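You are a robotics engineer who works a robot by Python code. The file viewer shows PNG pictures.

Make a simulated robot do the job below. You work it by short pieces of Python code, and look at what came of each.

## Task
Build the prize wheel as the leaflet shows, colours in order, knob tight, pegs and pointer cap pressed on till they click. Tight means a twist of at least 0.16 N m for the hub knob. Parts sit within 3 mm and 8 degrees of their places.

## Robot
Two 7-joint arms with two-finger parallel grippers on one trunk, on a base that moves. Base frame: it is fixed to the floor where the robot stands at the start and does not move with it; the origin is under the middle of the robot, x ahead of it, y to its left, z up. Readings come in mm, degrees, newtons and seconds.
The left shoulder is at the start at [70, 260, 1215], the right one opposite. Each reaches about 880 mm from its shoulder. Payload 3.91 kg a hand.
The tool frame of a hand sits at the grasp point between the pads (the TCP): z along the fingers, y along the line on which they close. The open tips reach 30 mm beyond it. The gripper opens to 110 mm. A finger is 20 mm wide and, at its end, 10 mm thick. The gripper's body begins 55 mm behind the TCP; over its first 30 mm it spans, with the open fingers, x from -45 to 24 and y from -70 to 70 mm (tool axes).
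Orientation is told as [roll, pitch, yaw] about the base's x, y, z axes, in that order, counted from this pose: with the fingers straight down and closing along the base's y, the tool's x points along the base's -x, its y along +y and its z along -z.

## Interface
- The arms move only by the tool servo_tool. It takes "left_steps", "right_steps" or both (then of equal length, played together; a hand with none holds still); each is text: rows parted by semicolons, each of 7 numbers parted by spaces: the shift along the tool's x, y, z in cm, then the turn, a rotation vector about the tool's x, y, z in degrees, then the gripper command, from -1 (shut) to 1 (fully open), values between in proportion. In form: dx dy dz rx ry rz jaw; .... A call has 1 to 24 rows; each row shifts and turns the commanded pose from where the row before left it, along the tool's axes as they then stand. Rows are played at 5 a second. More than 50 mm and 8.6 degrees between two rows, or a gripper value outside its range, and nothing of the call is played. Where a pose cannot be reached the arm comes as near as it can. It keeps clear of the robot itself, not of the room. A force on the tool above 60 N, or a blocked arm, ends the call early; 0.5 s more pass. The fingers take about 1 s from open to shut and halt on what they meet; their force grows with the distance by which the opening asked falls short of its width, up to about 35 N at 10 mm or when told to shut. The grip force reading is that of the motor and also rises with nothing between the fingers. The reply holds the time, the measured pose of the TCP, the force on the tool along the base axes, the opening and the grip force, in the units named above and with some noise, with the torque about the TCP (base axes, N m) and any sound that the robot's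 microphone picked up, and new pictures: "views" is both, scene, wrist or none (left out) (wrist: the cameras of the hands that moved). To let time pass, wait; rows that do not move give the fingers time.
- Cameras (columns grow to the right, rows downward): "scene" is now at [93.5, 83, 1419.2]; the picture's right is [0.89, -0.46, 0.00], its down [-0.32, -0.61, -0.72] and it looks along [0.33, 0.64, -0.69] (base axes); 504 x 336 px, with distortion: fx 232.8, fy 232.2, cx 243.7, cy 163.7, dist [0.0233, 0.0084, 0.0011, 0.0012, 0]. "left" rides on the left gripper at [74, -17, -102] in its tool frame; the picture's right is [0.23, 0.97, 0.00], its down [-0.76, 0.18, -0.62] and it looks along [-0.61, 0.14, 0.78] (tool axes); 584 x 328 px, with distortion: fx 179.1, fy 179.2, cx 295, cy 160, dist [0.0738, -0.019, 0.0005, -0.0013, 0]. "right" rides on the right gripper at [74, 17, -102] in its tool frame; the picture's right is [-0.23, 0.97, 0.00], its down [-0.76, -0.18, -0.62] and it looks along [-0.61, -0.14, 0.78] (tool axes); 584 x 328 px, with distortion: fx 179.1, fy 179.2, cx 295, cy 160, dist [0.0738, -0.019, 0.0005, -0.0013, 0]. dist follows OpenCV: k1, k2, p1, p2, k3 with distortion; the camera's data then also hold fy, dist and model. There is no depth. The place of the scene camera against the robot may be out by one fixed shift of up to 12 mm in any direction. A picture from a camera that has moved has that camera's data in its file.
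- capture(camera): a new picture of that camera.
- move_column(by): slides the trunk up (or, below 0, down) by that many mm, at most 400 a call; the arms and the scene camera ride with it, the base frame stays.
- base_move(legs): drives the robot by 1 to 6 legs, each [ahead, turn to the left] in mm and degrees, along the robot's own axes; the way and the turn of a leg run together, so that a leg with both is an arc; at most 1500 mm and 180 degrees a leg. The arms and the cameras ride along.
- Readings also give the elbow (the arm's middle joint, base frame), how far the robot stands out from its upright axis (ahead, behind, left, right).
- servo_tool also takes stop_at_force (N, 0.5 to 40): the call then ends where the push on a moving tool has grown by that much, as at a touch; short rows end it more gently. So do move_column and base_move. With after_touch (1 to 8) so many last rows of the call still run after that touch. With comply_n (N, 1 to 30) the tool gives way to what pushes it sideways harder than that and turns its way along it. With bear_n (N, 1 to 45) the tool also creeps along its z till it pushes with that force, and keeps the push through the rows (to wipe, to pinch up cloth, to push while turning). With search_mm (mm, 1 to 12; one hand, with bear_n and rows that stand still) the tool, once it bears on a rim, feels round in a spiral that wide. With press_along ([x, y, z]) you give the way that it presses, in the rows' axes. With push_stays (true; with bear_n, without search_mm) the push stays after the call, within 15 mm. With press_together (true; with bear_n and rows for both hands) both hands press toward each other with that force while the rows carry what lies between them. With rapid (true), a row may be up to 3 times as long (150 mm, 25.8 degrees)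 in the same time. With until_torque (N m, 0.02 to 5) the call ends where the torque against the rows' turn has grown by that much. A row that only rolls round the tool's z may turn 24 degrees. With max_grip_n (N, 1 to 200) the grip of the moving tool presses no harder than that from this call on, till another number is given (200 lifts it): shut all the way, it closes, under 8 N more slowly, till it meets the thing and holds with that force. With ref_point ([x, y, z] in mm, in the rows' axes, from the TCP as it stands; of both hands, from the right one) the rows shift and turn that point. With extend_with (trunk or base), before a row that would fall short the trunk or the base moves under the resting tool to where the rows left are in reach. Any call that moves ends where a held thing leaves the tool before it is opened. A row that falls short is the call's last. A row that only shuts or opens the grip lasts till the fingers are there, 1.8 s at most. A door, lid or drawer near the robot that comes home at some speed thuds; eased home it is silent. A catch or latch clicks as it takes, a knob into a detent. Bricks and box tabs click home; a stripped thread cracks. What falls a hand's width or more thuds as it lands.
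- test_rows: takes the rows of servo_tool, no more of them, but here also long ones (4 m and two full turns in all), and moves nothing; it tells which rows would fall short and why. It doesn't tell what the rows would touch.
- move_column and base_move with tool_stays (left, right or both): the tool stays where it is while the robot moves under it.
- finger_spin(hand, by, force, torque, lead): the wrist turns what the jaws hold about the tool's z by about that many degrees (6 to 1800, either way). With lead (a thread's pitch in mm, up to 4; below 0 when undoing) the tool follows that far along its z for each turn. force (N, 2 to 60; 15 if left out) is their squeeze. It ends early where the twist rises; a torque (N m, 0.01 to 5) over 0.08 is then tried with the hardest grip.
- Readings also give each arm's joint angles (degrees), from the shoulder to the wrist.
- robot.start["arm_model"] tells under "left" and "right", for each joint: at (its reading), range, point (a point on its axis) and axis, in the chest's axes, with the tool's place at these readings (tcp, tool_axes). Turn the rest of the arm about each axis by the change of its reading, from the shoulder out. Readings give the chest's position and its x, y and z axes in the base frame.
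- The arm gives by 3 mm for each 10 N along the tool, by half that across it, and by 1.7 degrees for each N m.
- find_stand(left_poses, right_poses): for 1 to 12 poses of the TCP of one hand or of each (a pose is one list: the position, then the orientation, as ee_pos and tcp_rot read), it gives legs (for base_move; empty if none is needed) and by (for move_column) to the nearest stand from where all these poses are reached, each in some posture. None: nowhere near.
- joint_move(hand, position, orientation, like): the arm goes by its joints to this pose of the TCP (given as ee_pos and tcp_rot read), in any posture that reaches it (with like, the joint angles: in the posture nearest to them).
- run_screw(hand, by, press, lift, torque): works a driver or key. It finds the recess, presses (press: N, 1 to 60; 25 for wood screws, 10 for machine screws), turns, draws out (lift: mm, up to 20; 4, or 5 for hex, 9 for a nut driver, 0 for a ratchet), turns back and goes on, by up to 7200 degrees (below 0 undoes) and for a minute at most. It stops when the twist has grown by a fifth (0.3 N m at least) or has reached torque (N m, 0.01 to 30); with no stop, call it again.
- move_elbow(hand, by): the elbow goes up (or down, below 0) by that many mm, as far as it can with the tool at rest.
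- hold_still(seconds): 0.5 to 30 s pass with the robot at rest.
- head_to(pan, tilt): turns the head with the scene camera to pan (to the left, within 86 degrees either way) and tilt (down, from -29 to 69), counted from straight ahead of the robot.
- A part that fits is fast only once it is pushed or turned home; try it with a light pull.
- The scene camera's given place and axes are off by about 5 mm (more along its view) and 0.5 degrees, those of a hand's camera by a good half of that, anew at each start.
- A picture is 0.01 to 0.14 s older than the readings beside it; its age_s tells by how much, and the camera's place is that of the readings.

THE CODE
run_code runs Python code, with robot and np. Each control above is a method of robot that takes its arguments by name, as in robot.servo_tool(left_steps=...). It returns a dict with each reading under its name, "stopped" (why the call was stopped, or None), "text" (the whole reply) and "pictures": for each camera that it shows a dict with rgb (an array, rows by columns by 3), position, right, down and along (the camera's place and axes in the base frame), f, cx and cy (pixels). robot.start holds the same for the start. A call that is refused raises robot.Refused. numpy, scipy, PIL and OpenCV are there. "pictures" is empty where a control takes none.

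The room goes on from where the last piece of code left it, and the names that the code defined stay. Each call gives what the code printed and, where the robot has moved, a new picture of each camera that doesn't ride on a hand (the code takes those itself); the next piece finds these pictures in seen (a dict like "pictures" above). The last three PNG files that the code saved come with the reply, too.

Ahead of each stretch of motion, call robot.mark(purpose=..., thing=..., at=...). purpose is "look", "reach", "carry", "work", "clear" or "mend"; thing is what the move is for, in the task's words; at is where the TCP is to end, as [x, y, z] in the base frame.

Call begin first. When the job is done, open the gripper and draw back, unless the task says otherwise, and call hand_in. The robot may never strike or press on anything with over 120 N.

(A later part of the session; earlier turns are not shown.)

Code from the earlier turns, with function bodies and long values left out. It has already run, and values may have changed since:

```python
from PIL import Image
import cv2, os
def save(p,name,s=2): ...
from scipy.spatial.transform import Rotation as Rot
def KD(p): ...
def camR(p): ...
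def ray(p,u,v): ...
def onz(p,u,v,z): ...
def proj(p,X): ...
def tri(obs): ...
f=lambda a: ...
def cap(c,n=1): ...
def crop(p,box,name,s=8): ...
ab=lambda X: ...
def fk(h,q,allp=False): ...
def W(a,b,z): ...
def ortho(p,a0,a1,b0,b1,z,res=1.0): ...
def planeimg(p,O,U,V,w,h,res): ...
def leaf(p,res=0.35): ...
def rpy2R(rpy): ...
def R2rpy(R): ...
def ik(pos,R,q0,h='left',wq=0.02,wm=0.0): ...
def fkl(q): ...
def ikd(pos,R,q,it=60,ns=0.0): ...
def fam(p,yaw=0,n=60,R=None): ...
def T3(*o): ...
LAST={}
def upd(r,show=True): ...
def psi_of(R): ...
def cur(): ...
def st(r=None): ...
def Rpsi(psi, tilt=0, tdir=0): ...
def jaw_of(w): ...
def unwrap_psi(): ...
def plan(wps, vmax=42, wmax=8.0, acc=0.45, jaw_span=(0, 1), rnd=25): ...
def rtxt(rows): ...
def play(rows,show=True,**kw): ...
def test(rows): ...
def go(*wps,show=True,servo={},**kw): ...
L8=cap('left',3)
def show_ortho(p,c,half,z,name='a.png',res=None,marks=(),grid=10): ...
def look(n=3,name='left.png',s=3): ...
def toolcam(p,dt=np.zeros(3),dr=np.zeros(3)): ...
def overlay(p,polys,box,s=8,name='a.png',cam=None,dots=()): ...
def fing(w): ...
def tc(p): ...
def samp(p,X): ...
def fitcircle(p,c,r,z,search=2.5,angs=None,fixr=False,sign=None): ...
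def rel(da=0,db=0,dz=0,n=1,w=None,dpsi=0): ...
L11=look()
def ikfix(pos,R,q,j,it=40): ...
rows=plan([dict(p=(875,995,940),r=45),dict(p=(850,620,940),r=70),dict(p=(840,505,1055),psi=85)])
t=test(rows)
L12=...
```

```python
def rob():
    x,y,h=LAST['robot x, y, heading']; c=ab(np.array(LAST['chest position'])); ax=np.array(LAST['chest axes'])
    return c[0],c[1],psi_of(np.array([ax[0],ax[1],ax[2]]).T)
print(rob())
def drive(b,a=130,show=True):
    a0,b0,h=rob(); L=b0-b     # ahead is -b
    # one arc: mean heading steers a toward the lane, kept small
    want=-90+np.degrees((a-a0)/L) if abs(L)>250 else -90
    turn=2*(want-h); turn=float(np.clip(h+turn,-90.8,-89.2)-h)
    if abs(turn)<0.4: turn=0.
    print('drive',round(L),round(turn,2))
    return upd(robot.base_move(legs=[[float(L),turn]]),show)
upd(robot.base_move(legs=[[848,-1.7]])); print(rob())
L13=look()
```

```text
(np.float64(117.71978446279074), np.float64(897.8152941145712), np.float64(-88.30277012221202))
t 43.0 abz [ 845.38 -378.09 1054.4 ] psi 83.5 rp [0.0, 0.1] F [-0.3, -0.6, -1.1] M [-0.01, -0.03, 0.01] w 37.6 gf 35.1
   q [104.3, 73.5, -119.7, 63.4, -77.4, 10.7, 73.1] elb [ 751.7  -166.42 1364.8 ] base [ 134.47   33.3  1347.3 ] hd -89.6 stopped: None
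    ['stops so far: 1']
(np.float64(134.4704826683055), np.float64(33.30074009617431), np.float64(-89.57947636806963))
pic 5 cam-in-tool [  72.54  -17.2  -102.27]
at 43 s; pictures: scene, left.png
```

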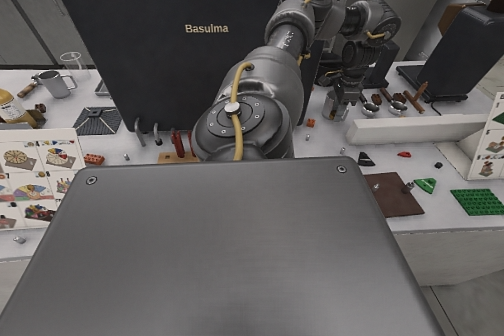

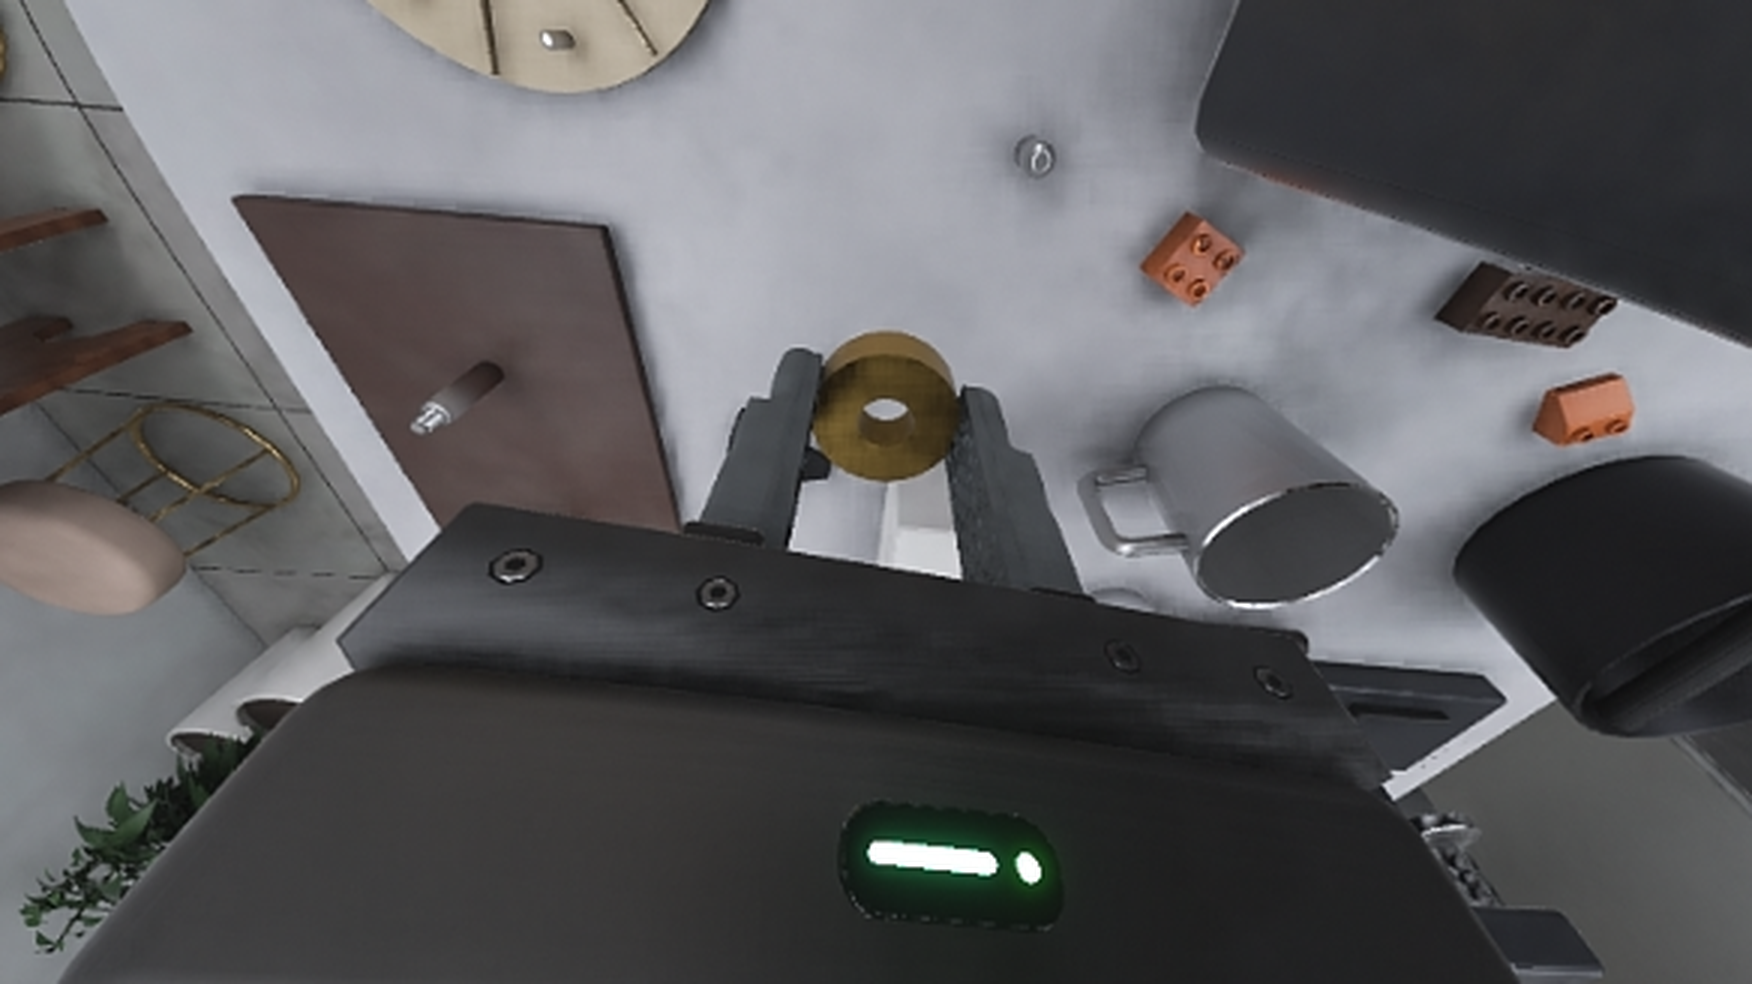

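```python
def inhand(p,abz): return p['tR'].T@(W(*abz)-p['tp'])
def fromhand(p,x): return ab(p['tp']+p['tR']@np.array(x,float))
q=tc(L13); c0=fromhand(L13,(-1,0,17.7))
c1=fitcircle(q,c0,7.2,c0[2],2.0,angs=np.arange(150,390,6)); c2=fitcircle(q,c0,19.4,c0[2],2.0,angs=np.arange(205,325,4),fixr=True)
print(c1,inhand(L13,(c1[0],c1[1],c0[2])),c2,inhand(L13,(c2[0],c2[1],c0[2])))
print('axle base',ab(onz(q,f(488),f(376),858)),'top',[ab(onz(q,f(421),f(427),z)) for z in (910,915,920)])
ax0=ab(onz(q,f(488),f(376),858))
go(dict(p=(ax0[0],ax0[1]+3,985),psi=85))
L14=look()
```

```text
[ 845.48 -378.16    7.37    0.11] [-0.09  0.1  17.7 ] [ 845.17 -378.29   19.4     0.11] [-0.26 -0.18 17.7 ]
axle base [ 619.22 -486.41  858.  ] top [array([ 614.18, -489.58,  910.  ]), array([ 618.7 , -485.79,  915.  ]), array([ 623.21, -482.  ,  920.  ])]
t 45.7 abz [ 620.57 -484.11  983.1 ] psi 85.1 rp [0.0, 0.0] F [0.0, -0.7, -1.8] M [0.0, 0.01, -0.01] w 37.6 gf 34.9
   q [90.0, 54.8, -111.6, 83.2, -68.5, 2.5, 113.5] elb [ 687.45 -277.69 1334.3 ] base [ 134.58   31.07 1346.7 ] hd -89.6 stopped: None
    ["left joints allow a turn about the tool's z of: [290.0, -60.0]", 'stops so far: 1']
pic 6 cam-in-tool [  74.09  -17.74 -103.4 ]
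at 46 s; pictures: scene, left.png
```

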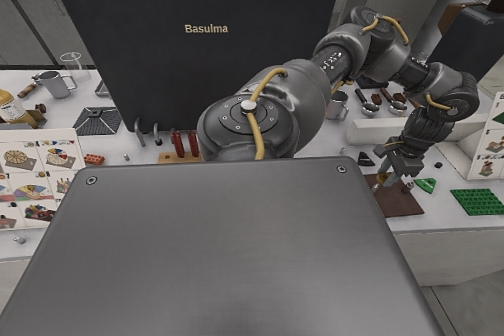

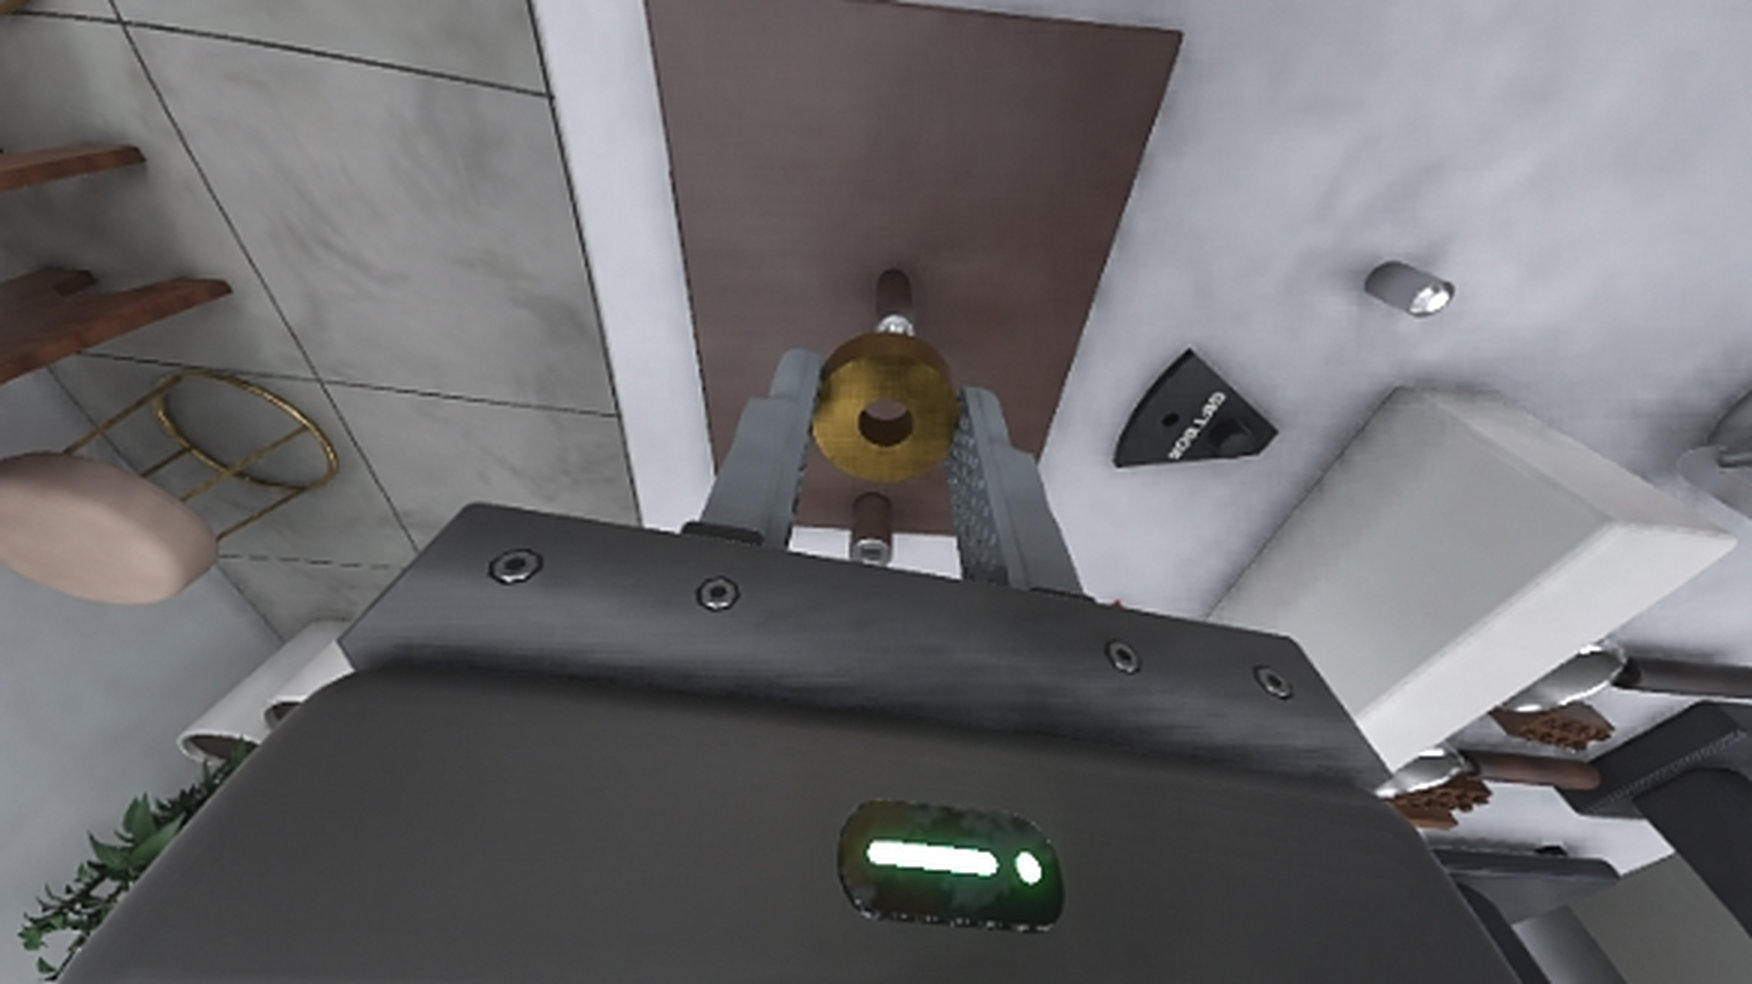

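```python
def circ(a,b,z,r,n=36):
    t=np.linspace(0,2*np.pi,n+1); return np.array([W(a+r*np.cos(x),b+r*np.sin(x),z) for x in t])
def around(p,X,h=30):
    u,v=proj(p,X)[0]; return (int(u-h),int(v-h),int(u+h),int(v+h))
def multi(ims,name='a.png'): 
    H=max(i.shape[0] for i in ims); Image.fromarray(np.hstack([np.pad(i,((0,H-i.shape[0]),(0,4),(0,0))) for i in ims])).save(name)
AX=np.array([620.5,-486.])
mod=lambda c:[circ(*c,858,6.5),circ(*c,902,6.5),circ(*c,916,4)]
multi([overlay(tc(p),m,around(tc(p),W(*AX,890),22),14,None) for p in (L13,L14) for m in (mod(AX),)])
multi([overlay(tc(p),[],around(tc(p),W(*AX,890),22),14,None) for p in (L13,L14)],'b.png')
print(T3((tc(L13),607,226),(tc(L14),1182,32)))
```

```text
(array([ 703.67, -394.41,  853.  ]), array([1.3, 1.3]))
at 46 s; pictures: a.png, b.png
```

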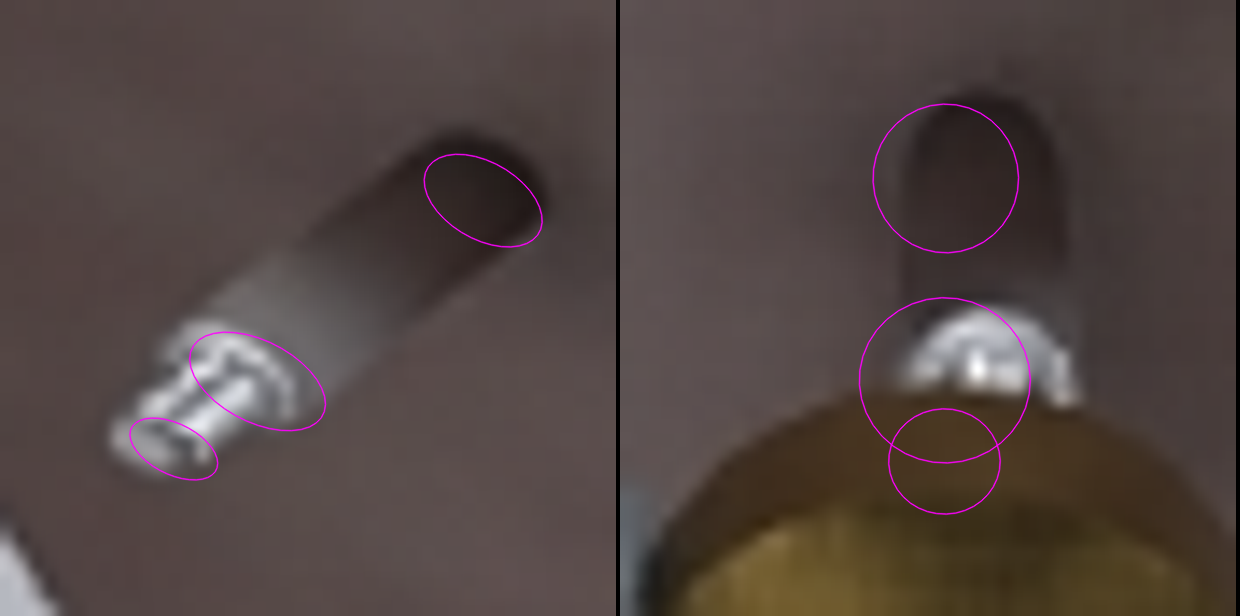

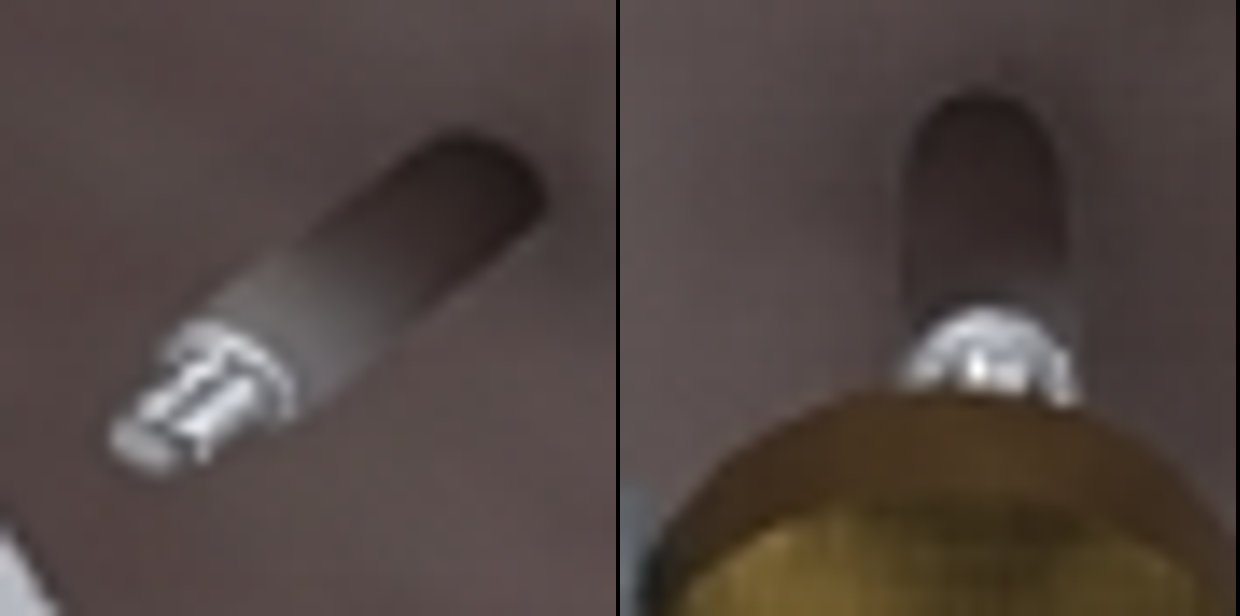

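```python
AX=np.array([623.8,-484.8])
def to(a,b,z,n=None,w=None,psi=None):
    p,R=cur(); c=ab(p); d=np.array([a,b,z])-c
    n=n or max(1,int(np.ceil(np.linalg.norm(d)/20)))
    dpsi=0 if psi is None else (psi-psi_of(R)+180)%360-180
    return rel(*d,n=n,w=w,dpsi=dpsi)
play(to(AX[0],AX[1]+0.2,955,2)+rel(0,0,-11,1))
L15=look(name=None)
multi([overlay(tc(L15),m,around(tc(L15),W(*AX,900),40),8,None) for m in ([],mod(AX))])
```

```text
t 46.7 abz [ 624.21 -486.08  956.4 ] psi 85.1 rp [0.2, -0.1] F [0.0, 4.1, 23.4] M [0.2, 0.21, -0.08] w 37.9 gf 34.7
   q [86.7, 52.9, -113.6, 78.5, -63.9, 2.9, 111.4] elb [ 681.93 -281.95 1323.7 ] base [ 130.68   33.92 1348.5 ] hd -89.5 stopped: None
    ["left joints allow a turn about the tool's z of: [290.0, -60.0]", 'stops so far: 1']
pic 7 cam-in-tool [  73.26  -18.87 -102.29]
at 47 s; pictures: scene, a.png
```

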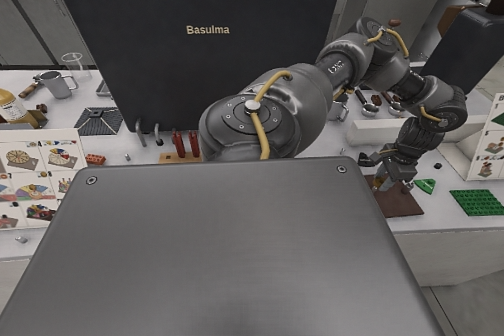

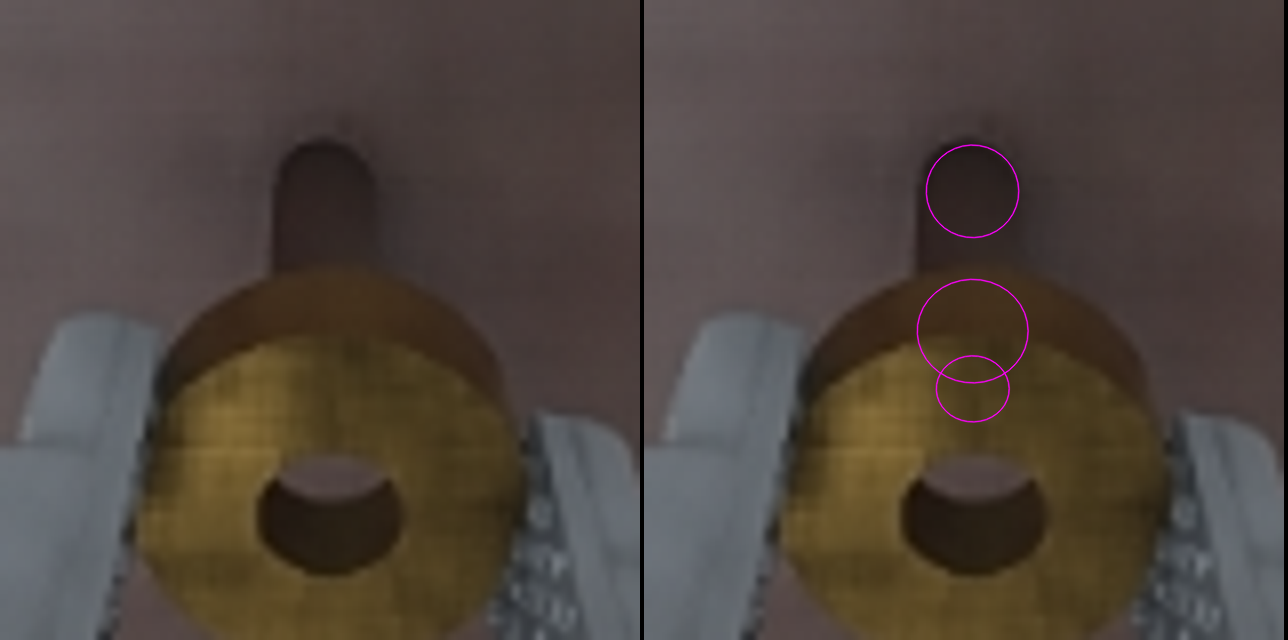

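```python
robot.mark(purpose="mend",thing="washer",at=list(W(624,-482,962)))
play(rel(0,0,17,1))
L16=look()
multi([overlay(tc(L16),m,around(tc(L16),W(*AX,900),40),8,None) for m in ([],mod(AX))])
save(L15,'b.png',3)
```

```text
t 47.4 abz [ 623.77 -485.51  960.4 ] psi 85.2 rp [0.0, 0.0] F [0.7, -0.2, -1.5] M [0.01, 0.01, -0.01] w 37.5 gf 35.3
   q [87.5, 53.6, -113.0, 80.1, -65.1, 2.7, 112.2] elb [ 681.53 -281.03 1323.7 ] base [ 134.66   32.15 1348.4 ] hd -89.6 stopped: None
    ["left joints allow a turn about the tool's z of: [290.0, -60.0]", 'stops so far: 1']
pic 8 cam-in-tool [  72.57  -17.4  -103.3 ]
at 47 s; pictures: scene, left.png, a.png, b.png
```

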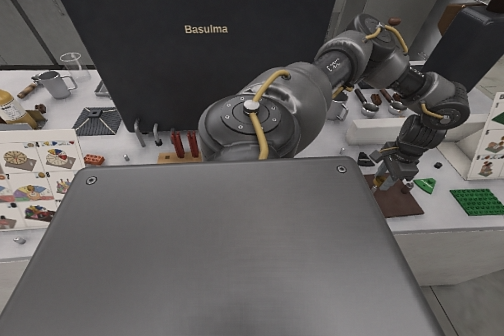

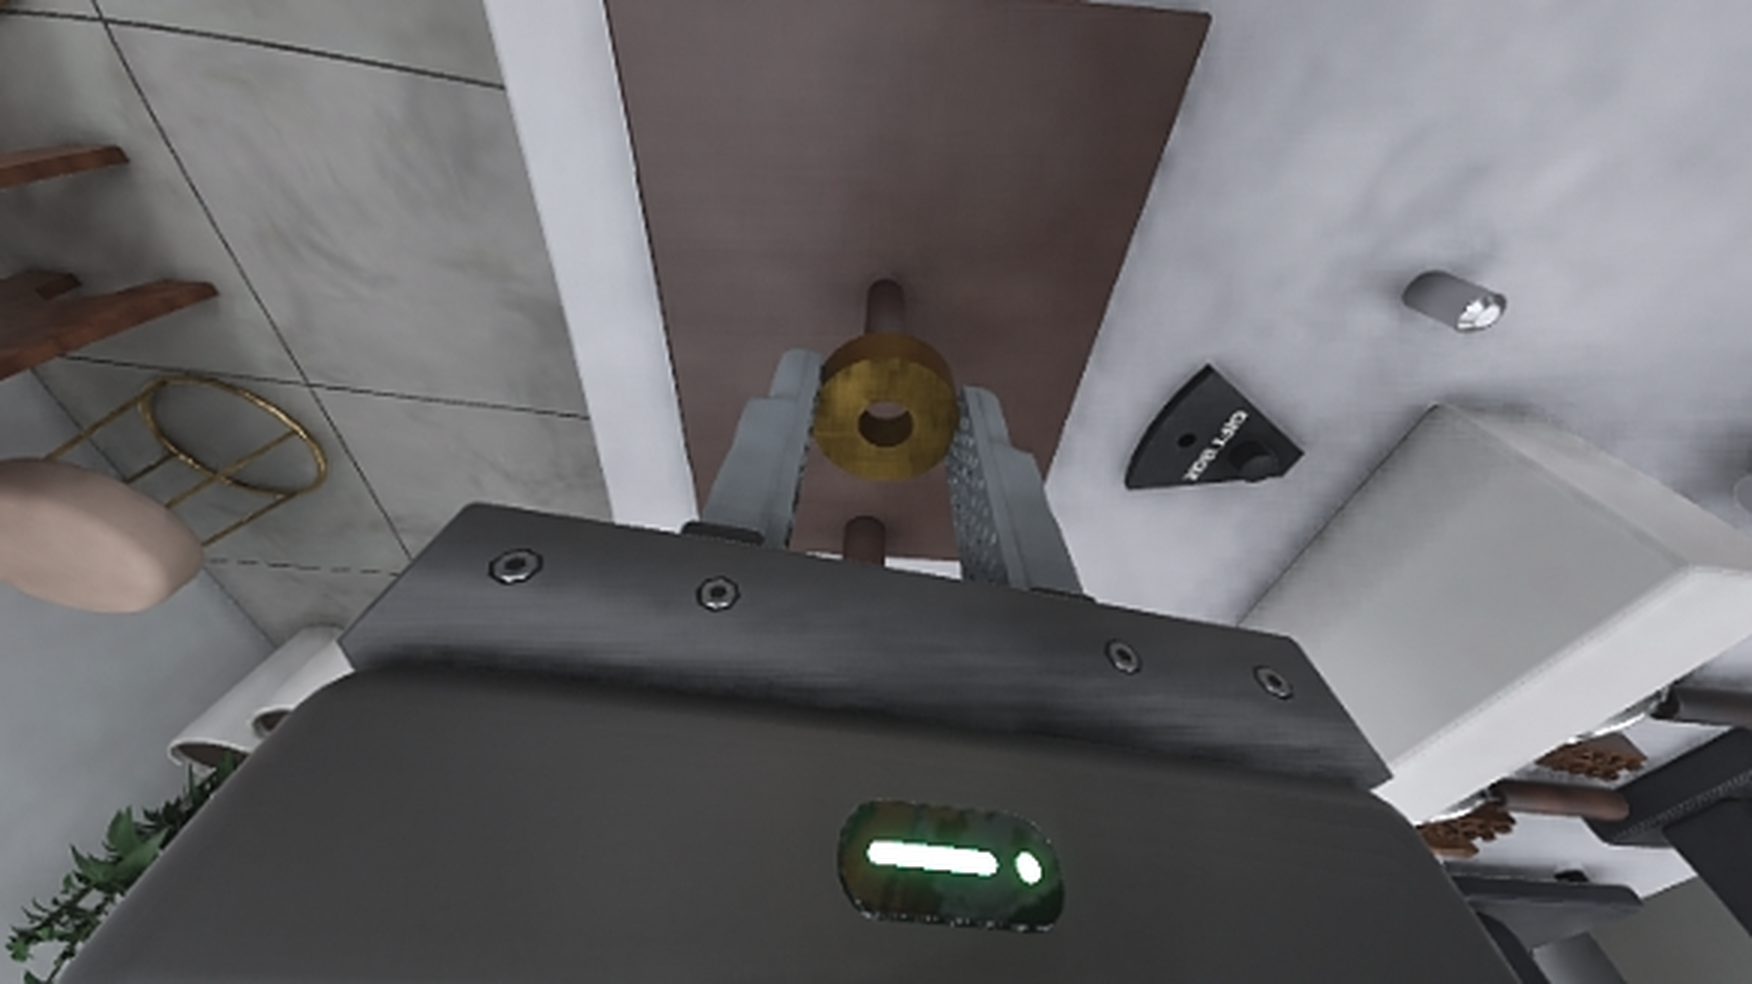

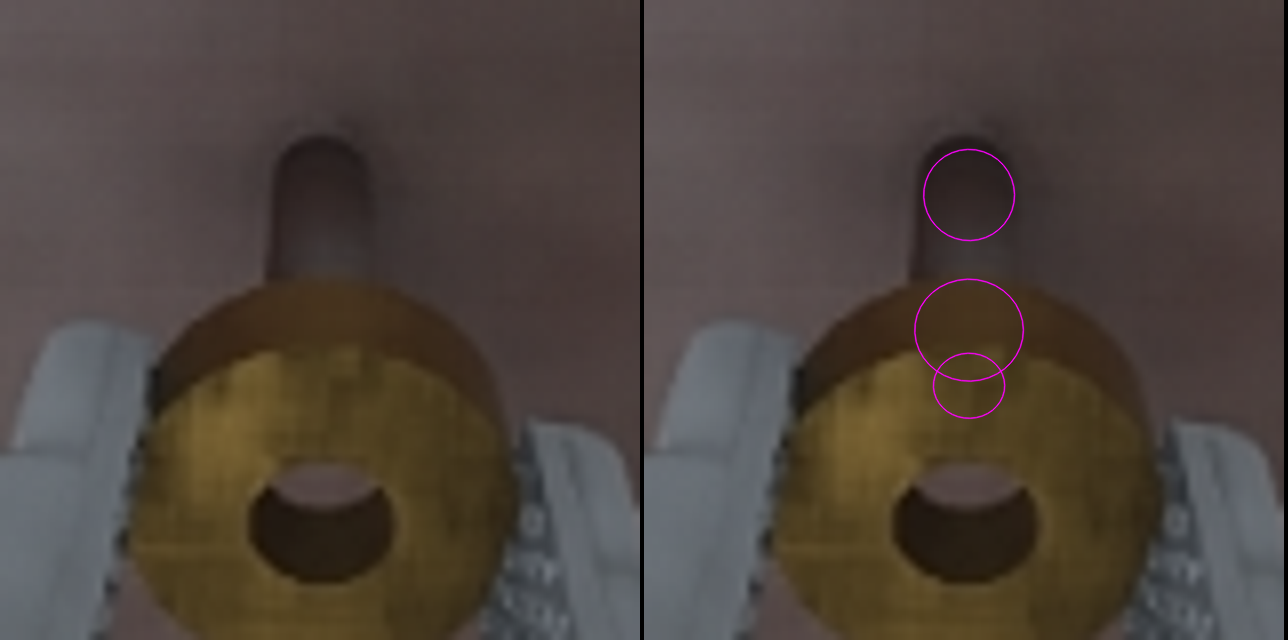

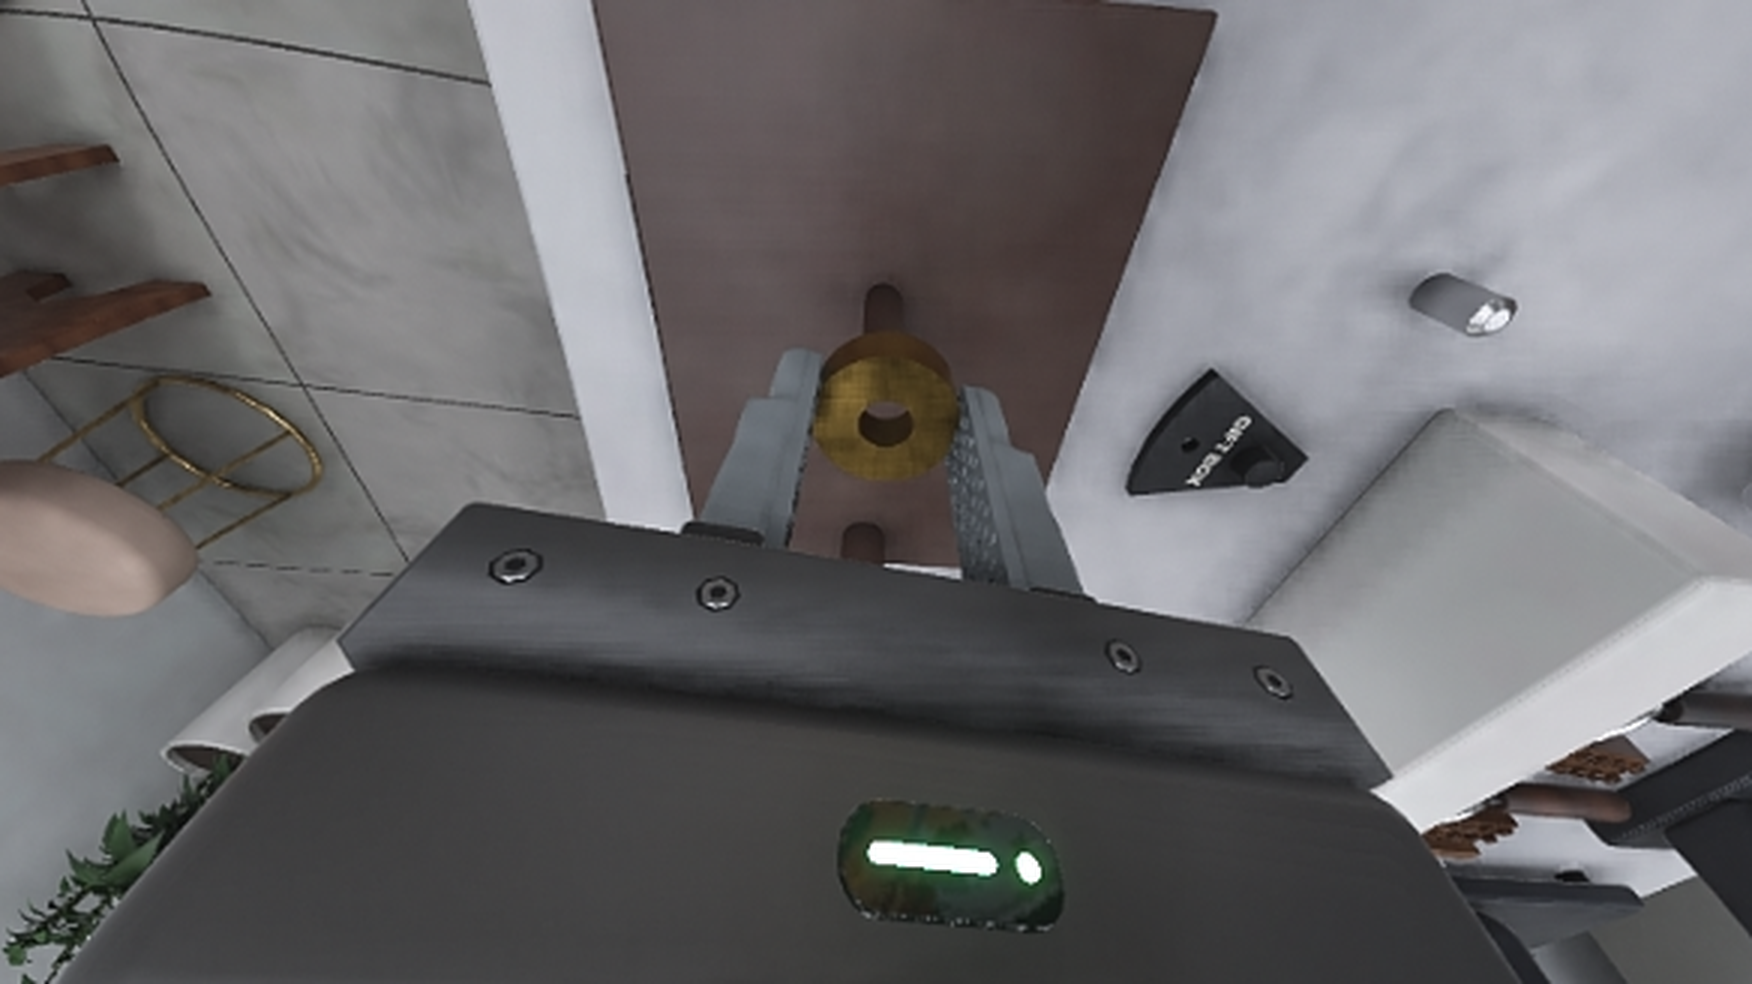

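```python
def zoomgrid(items,name='a.png',h=12,s=14,cols=4):
    ims=[]
    for p,u,v in items:
        u0,v0=int(round(u))-h,int(round(v))-h
        im=np.array(Image.fromarray(p['rgb']).crop((u0,v0,u0+2*h,v0+2*h)).resize((2*h*s,2*h*s),Image.BICUBIC))
        cv2.drawMarker(im,(int((u-u0+.5)*s),int((v-v0+.5)*s)),(255,0,255),cv2.MARKER_CROSS,12,1)
        ims.append(np.pad(im,((0,3),(0,3),(0,0))))
    while len(ims)%cols: ims.append(ims[0]*0)
    Image.fromarray(np.vstack([np.hstack(ims[i:i+cols]) for i in range(0,len(ims),cols)])).save(name)
feats=dict(corner=[(L13,607,226),(L14,1182,32),(L16,1210,15),(L15,1217,12)],
 bw1=[(L14,1190,348),(L16,1210,364),(L15,1213,369)],bwh=[(L14,1171,419),(L16,1186,440),(L15,1189,444)],
 floorx=[(L13,72,103),(L14,123,22),(L16,103,20),(L15,95,20)],floor2=[(L13,225,407),(L14,320,381),(L16,306,383),(L15,301,385)],
 tleg=[(L13,190,329),(L14,231,290),(L16,216,292),(L15,210,292)])
zoomgrid([(p,f(u),f(v)) for k in feats for p,u,v in feats[k]],cols=6,h=8,s=16)
for k,o in feats.items(): print(k,T3(*[(tc(p),u,v) for p,u,v in o]))
multi([show_ortho(tc(L8),(872,890),50,855,None,res=0.2),show_ortho(tc(L14),(800,-530),50,855,None,res=0.2),show_ortho(tc(L16),(800,-530),50,855,None,res=0.2)],'b.png')
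```

```text
corner (array([ 703.94, -394.21,  853.69]), array([1.3, 1.5, 0.4, 0.6]))
bw1 (array([ 760.23, -494.99,  854.85]), array([0.7, 1. , 0.4]))
bwh (array([ 774.38, -535.33,  847.96]), array([0.3, 0.6, 0.3]))
floorx (array([-495.03, -565.57,   11.26]), array([7. , 2.4, 2.2, 2.7]))
floor2 (array([  49.37, -785.67,  531.76]), array([10.8,  8.7,  3.2,  3.8]))
tleg (array([-597.75, -991.94,  -22.39]), array([3.4, 1.8, 1.6, 0. ]))
at 47 s; pictures: a.png, b.png
```

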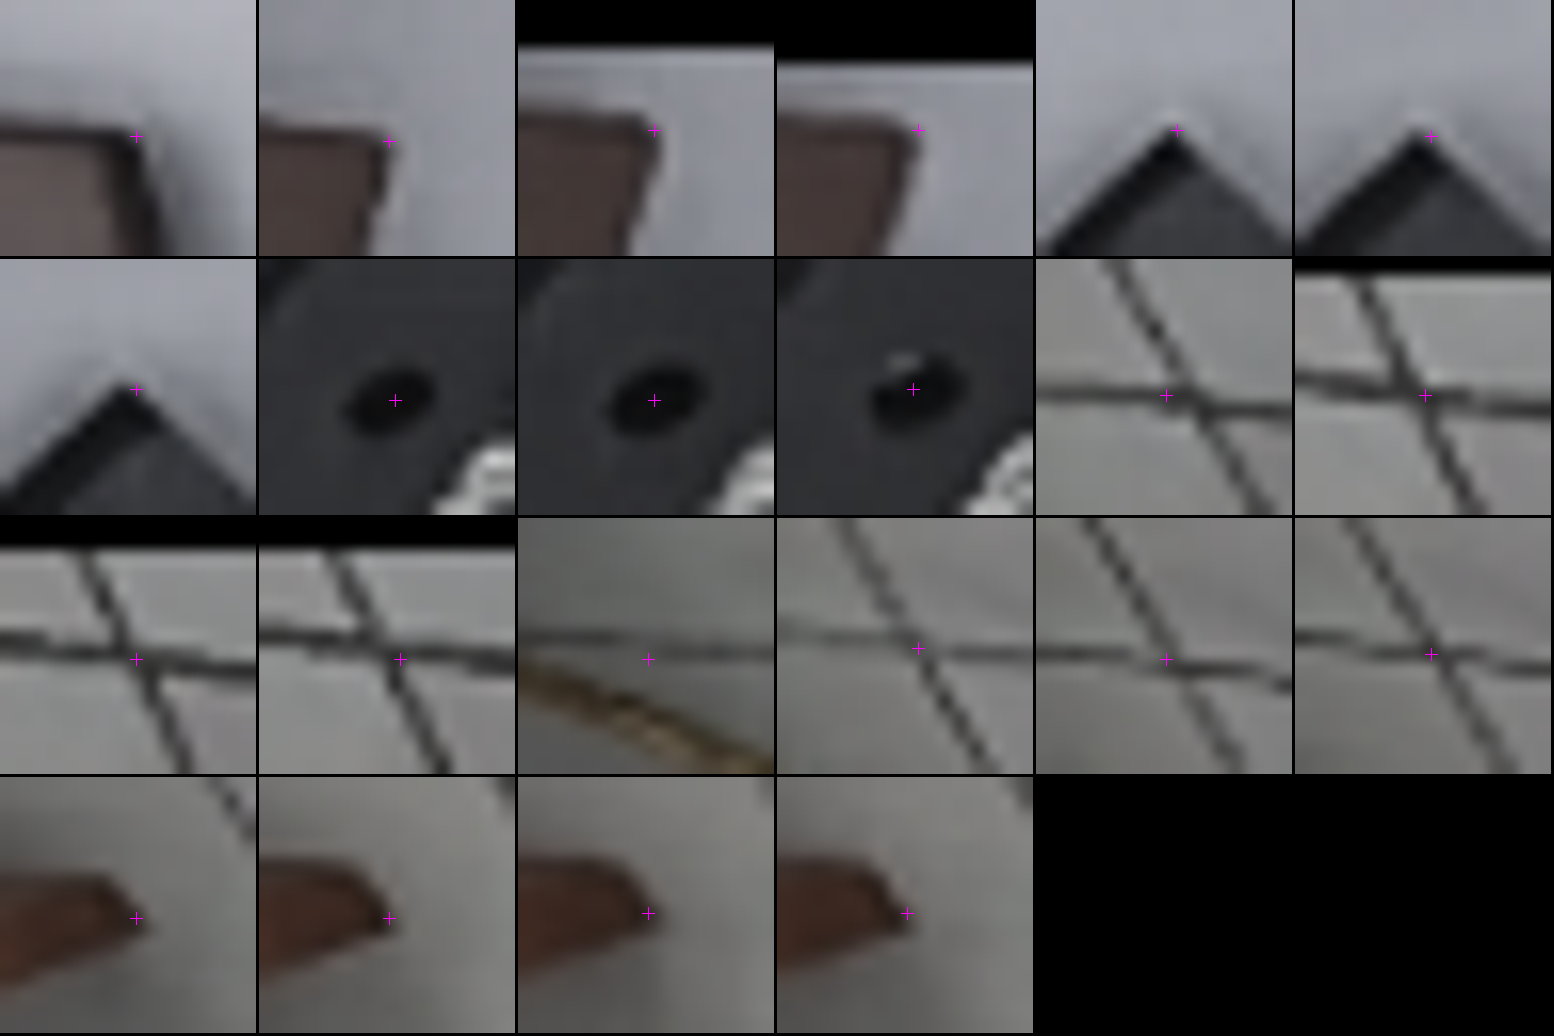

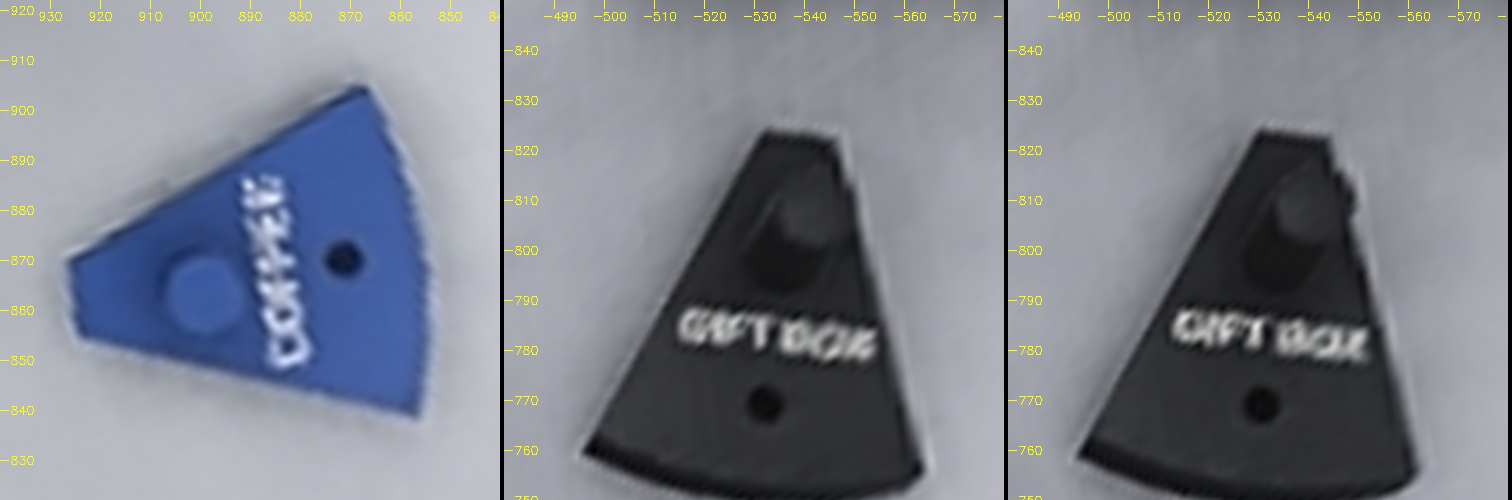

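```python
for L in (L12,L13,L16):
    q=tc(L); ps=psi_of(L['tR'])
    c0=fromhand(L,(0,0,17.7)); t=fitcircle(q,c0,7.3,c0[2],1.5); to_=fitcircle(q,c0,19.4,c0[2],1.5,angs=np.r_[np.arange(ps+120,ps+240,4),np.arange(ps-40,ps+40,4)])
    print('top hole',inhand(L,(t[0],t[1],c0[2])),t[2:],'outer',inhand(L,(to_[0],to_[1],c0[2])),to_[2:])
    for zb in (29,31.7,34):
        c1=fromhand(L,(0,0,zb)); b1=fitcircle(q,c1,19.5,c1[2],2.0,angs=np.arange(ps-45,ps+45,3),fixr=True); b2=fitcircle(q,c1,7.3,c1[2],2.0,angs=np.arange(ps+135,ps+225,5),fixr=True)
        print('   zb',zb,inhand(L,(b1[0],b1[1],c1[2])),inhand(L,(b2[0],b2[1],c1[2])))
m=lambda L,z,r:np.array([[r*np.cos(t),r*np.sin(t),z] for t in np.linspace(0,2*np.pi,37)])
multi([overlay(L13,[m(L13,17.7,19.5),m(L13,31.7,19.5),m(L13,17.7,7.3),m(L13,31.7,7.3)]+fing(37.6),(250,100,340,180),9,None,toolcam(L13)),overlay(L11,[m(L13,15.9,19.5)-[1.4,.5,0],m(L13,29.9,19.5)-[1.4,.5,0]]+fing(56.5),(250,100,340,180),9,None,toolcam(L13))])
```

```text
top hole [-0.25 -0.15 17.7 ] [7.21 0.12] outer [-0.2  -0.04 17.7 ] [19.43  0.1 ]
   zb 29 [ 0.55 -0.39 29.  ] [ 1.13 -0.24 29.  ]
   zb 31.7 [-0.54 -0.06 31.7 ] [-0.53  0.09 31.7 ]
   zb 34 [-1.45  0.25 34.  ] [-1.97  0.4  34.  ]
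top hole [-0.19  0.06 17.7 ] [7.31 0.11] outer [-0.22 -0.17 17.7 ] [19.44  0.09]
   zb 29 [ 0.52 -0.35 29.  ] [ 1.11 -0.32 29.  ]
   zb 31.7 [-0.56 -0.05 31.7 ] [-0.55  0.02 31.7 ]
   zb 34 [-1.45  0.27 34.  ] [-1.96  0.26 34.  ]
top hole [-0.63  0.01 17.7 ] [7.16 0.1 ] outer [-0.61 -0.02 17.7 ] [19.06  0.2 ]
   zb 29 [ 0.43 -0.2  29.  ] [ 1.57 -0.58 29.  ]
   zb 31.7 [-0.64  0.17 31.7 ] [-0.07 -0.24 31.7 ]
   zb 34 [-1.55  0.46 34.  ] [-1.46  0.11 34.  ]
at 47 s; pictures: a.png
```

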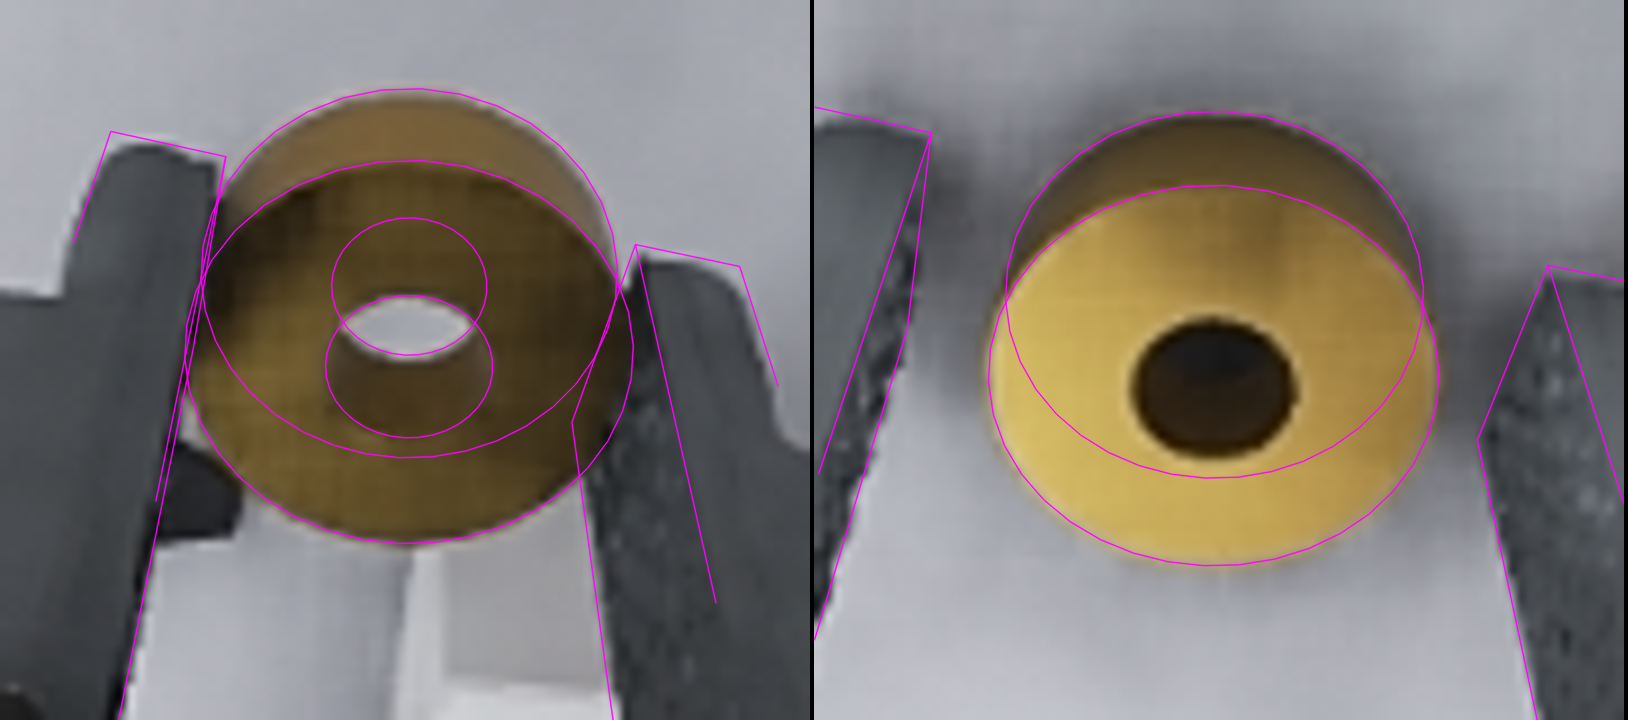

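```python
robot.mark(purpose="carry",thing="washer",at=list(W(623.5,-481,893)))
r=play(rel(-0.3,4.2,-1,1)+rel(0,0,-16,4),stop_at_force=4)
L17=look(name=None)
multi([overlay(tc(L17),[],(255,85,335,165),10,None)])
```

```text
t 48.8 abz [ 621.22 -482.82  946.9 ] psi 85.1 rp [0.0, 0.0] F [-0.1, 0.5, -1.9] M [-0.01, 0.0, 0.01] w 37.5 gf 35.6
   q [85.5, 53.6, -112.8, 80.3, -63.5, 1.6, 112.3] elb [ 683.32 -280.94 1317.5 ] base [ 134.44   32.13 1348.6 ] hd -89.6 stopped: None
    ["left joints allow a turn about the tool's z of: [290.0, -60.0]", 'stops so far: 1']
pic 9 cam-in-tool [  75.6   -16.95 -103.  ]
at 49 s; pictures: scene, a.png
```

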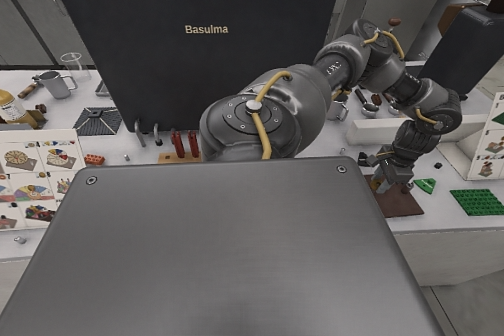

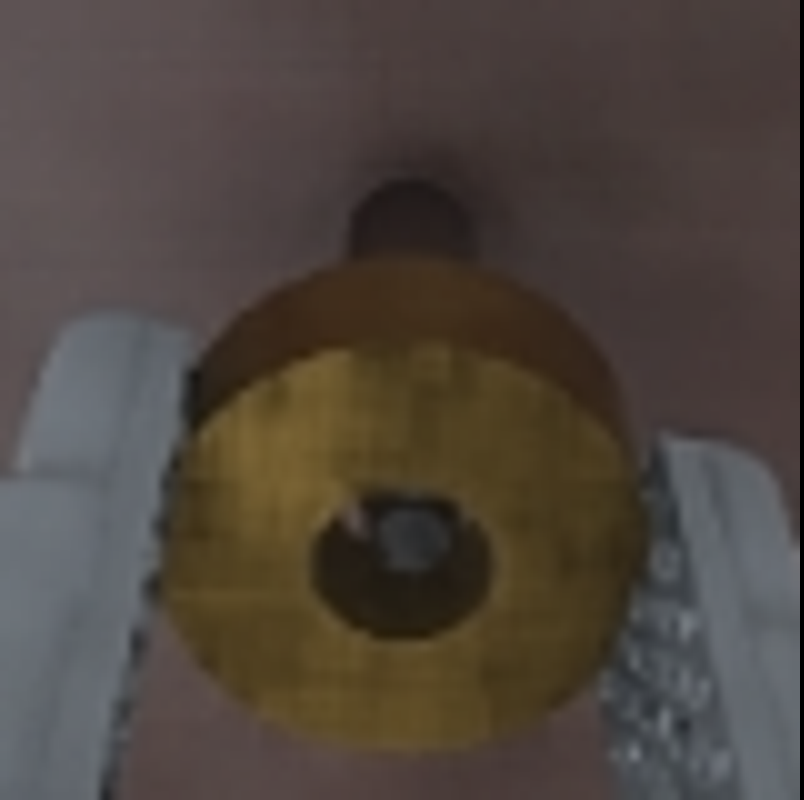

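```python
r=play(rel(0.7,0,-5,1)+rel(0,0,-55,11),stop_at_force=5)
L18=look(name=None)
multi([overlay(tc(L18),[],(245,95,345,195),9,None)])
```

```text
t 49.9 abz [ 623.72 -481.76  942.4 ] psi 85.2 rp [0.0, 0.0] F [-1.4, -0.7, -1.9] M [-0.01, 0.0, 0.0] w 37.5 gf 35.0
   q [85.0, 53.5, -112.6, 79.5, -63.2, 1.7, 111.8] elb [ 684.57 -278.28 1313.5 ] base [ 134.86   31.8  1348.6 ] hd -89.6 stopped: stopped in row 3 (left hand): the force on the tool changed by as much as was asked; the commanded pose now lies on the row's line, as far along as the tool got
    ["left joints allow a turn about the tool's z of: [290.0, -60.0]", 'stops so far: 1', "stopped in row 3 (left hand): the force on the tool changed by as much as was asked; the commanded pose now lies on the row's line, as far along as the tool got"]
pic 10 cam-in-tool [  72.77  -16.57 -102.9 ]
at 50 s; pictures: scene, a.png
```

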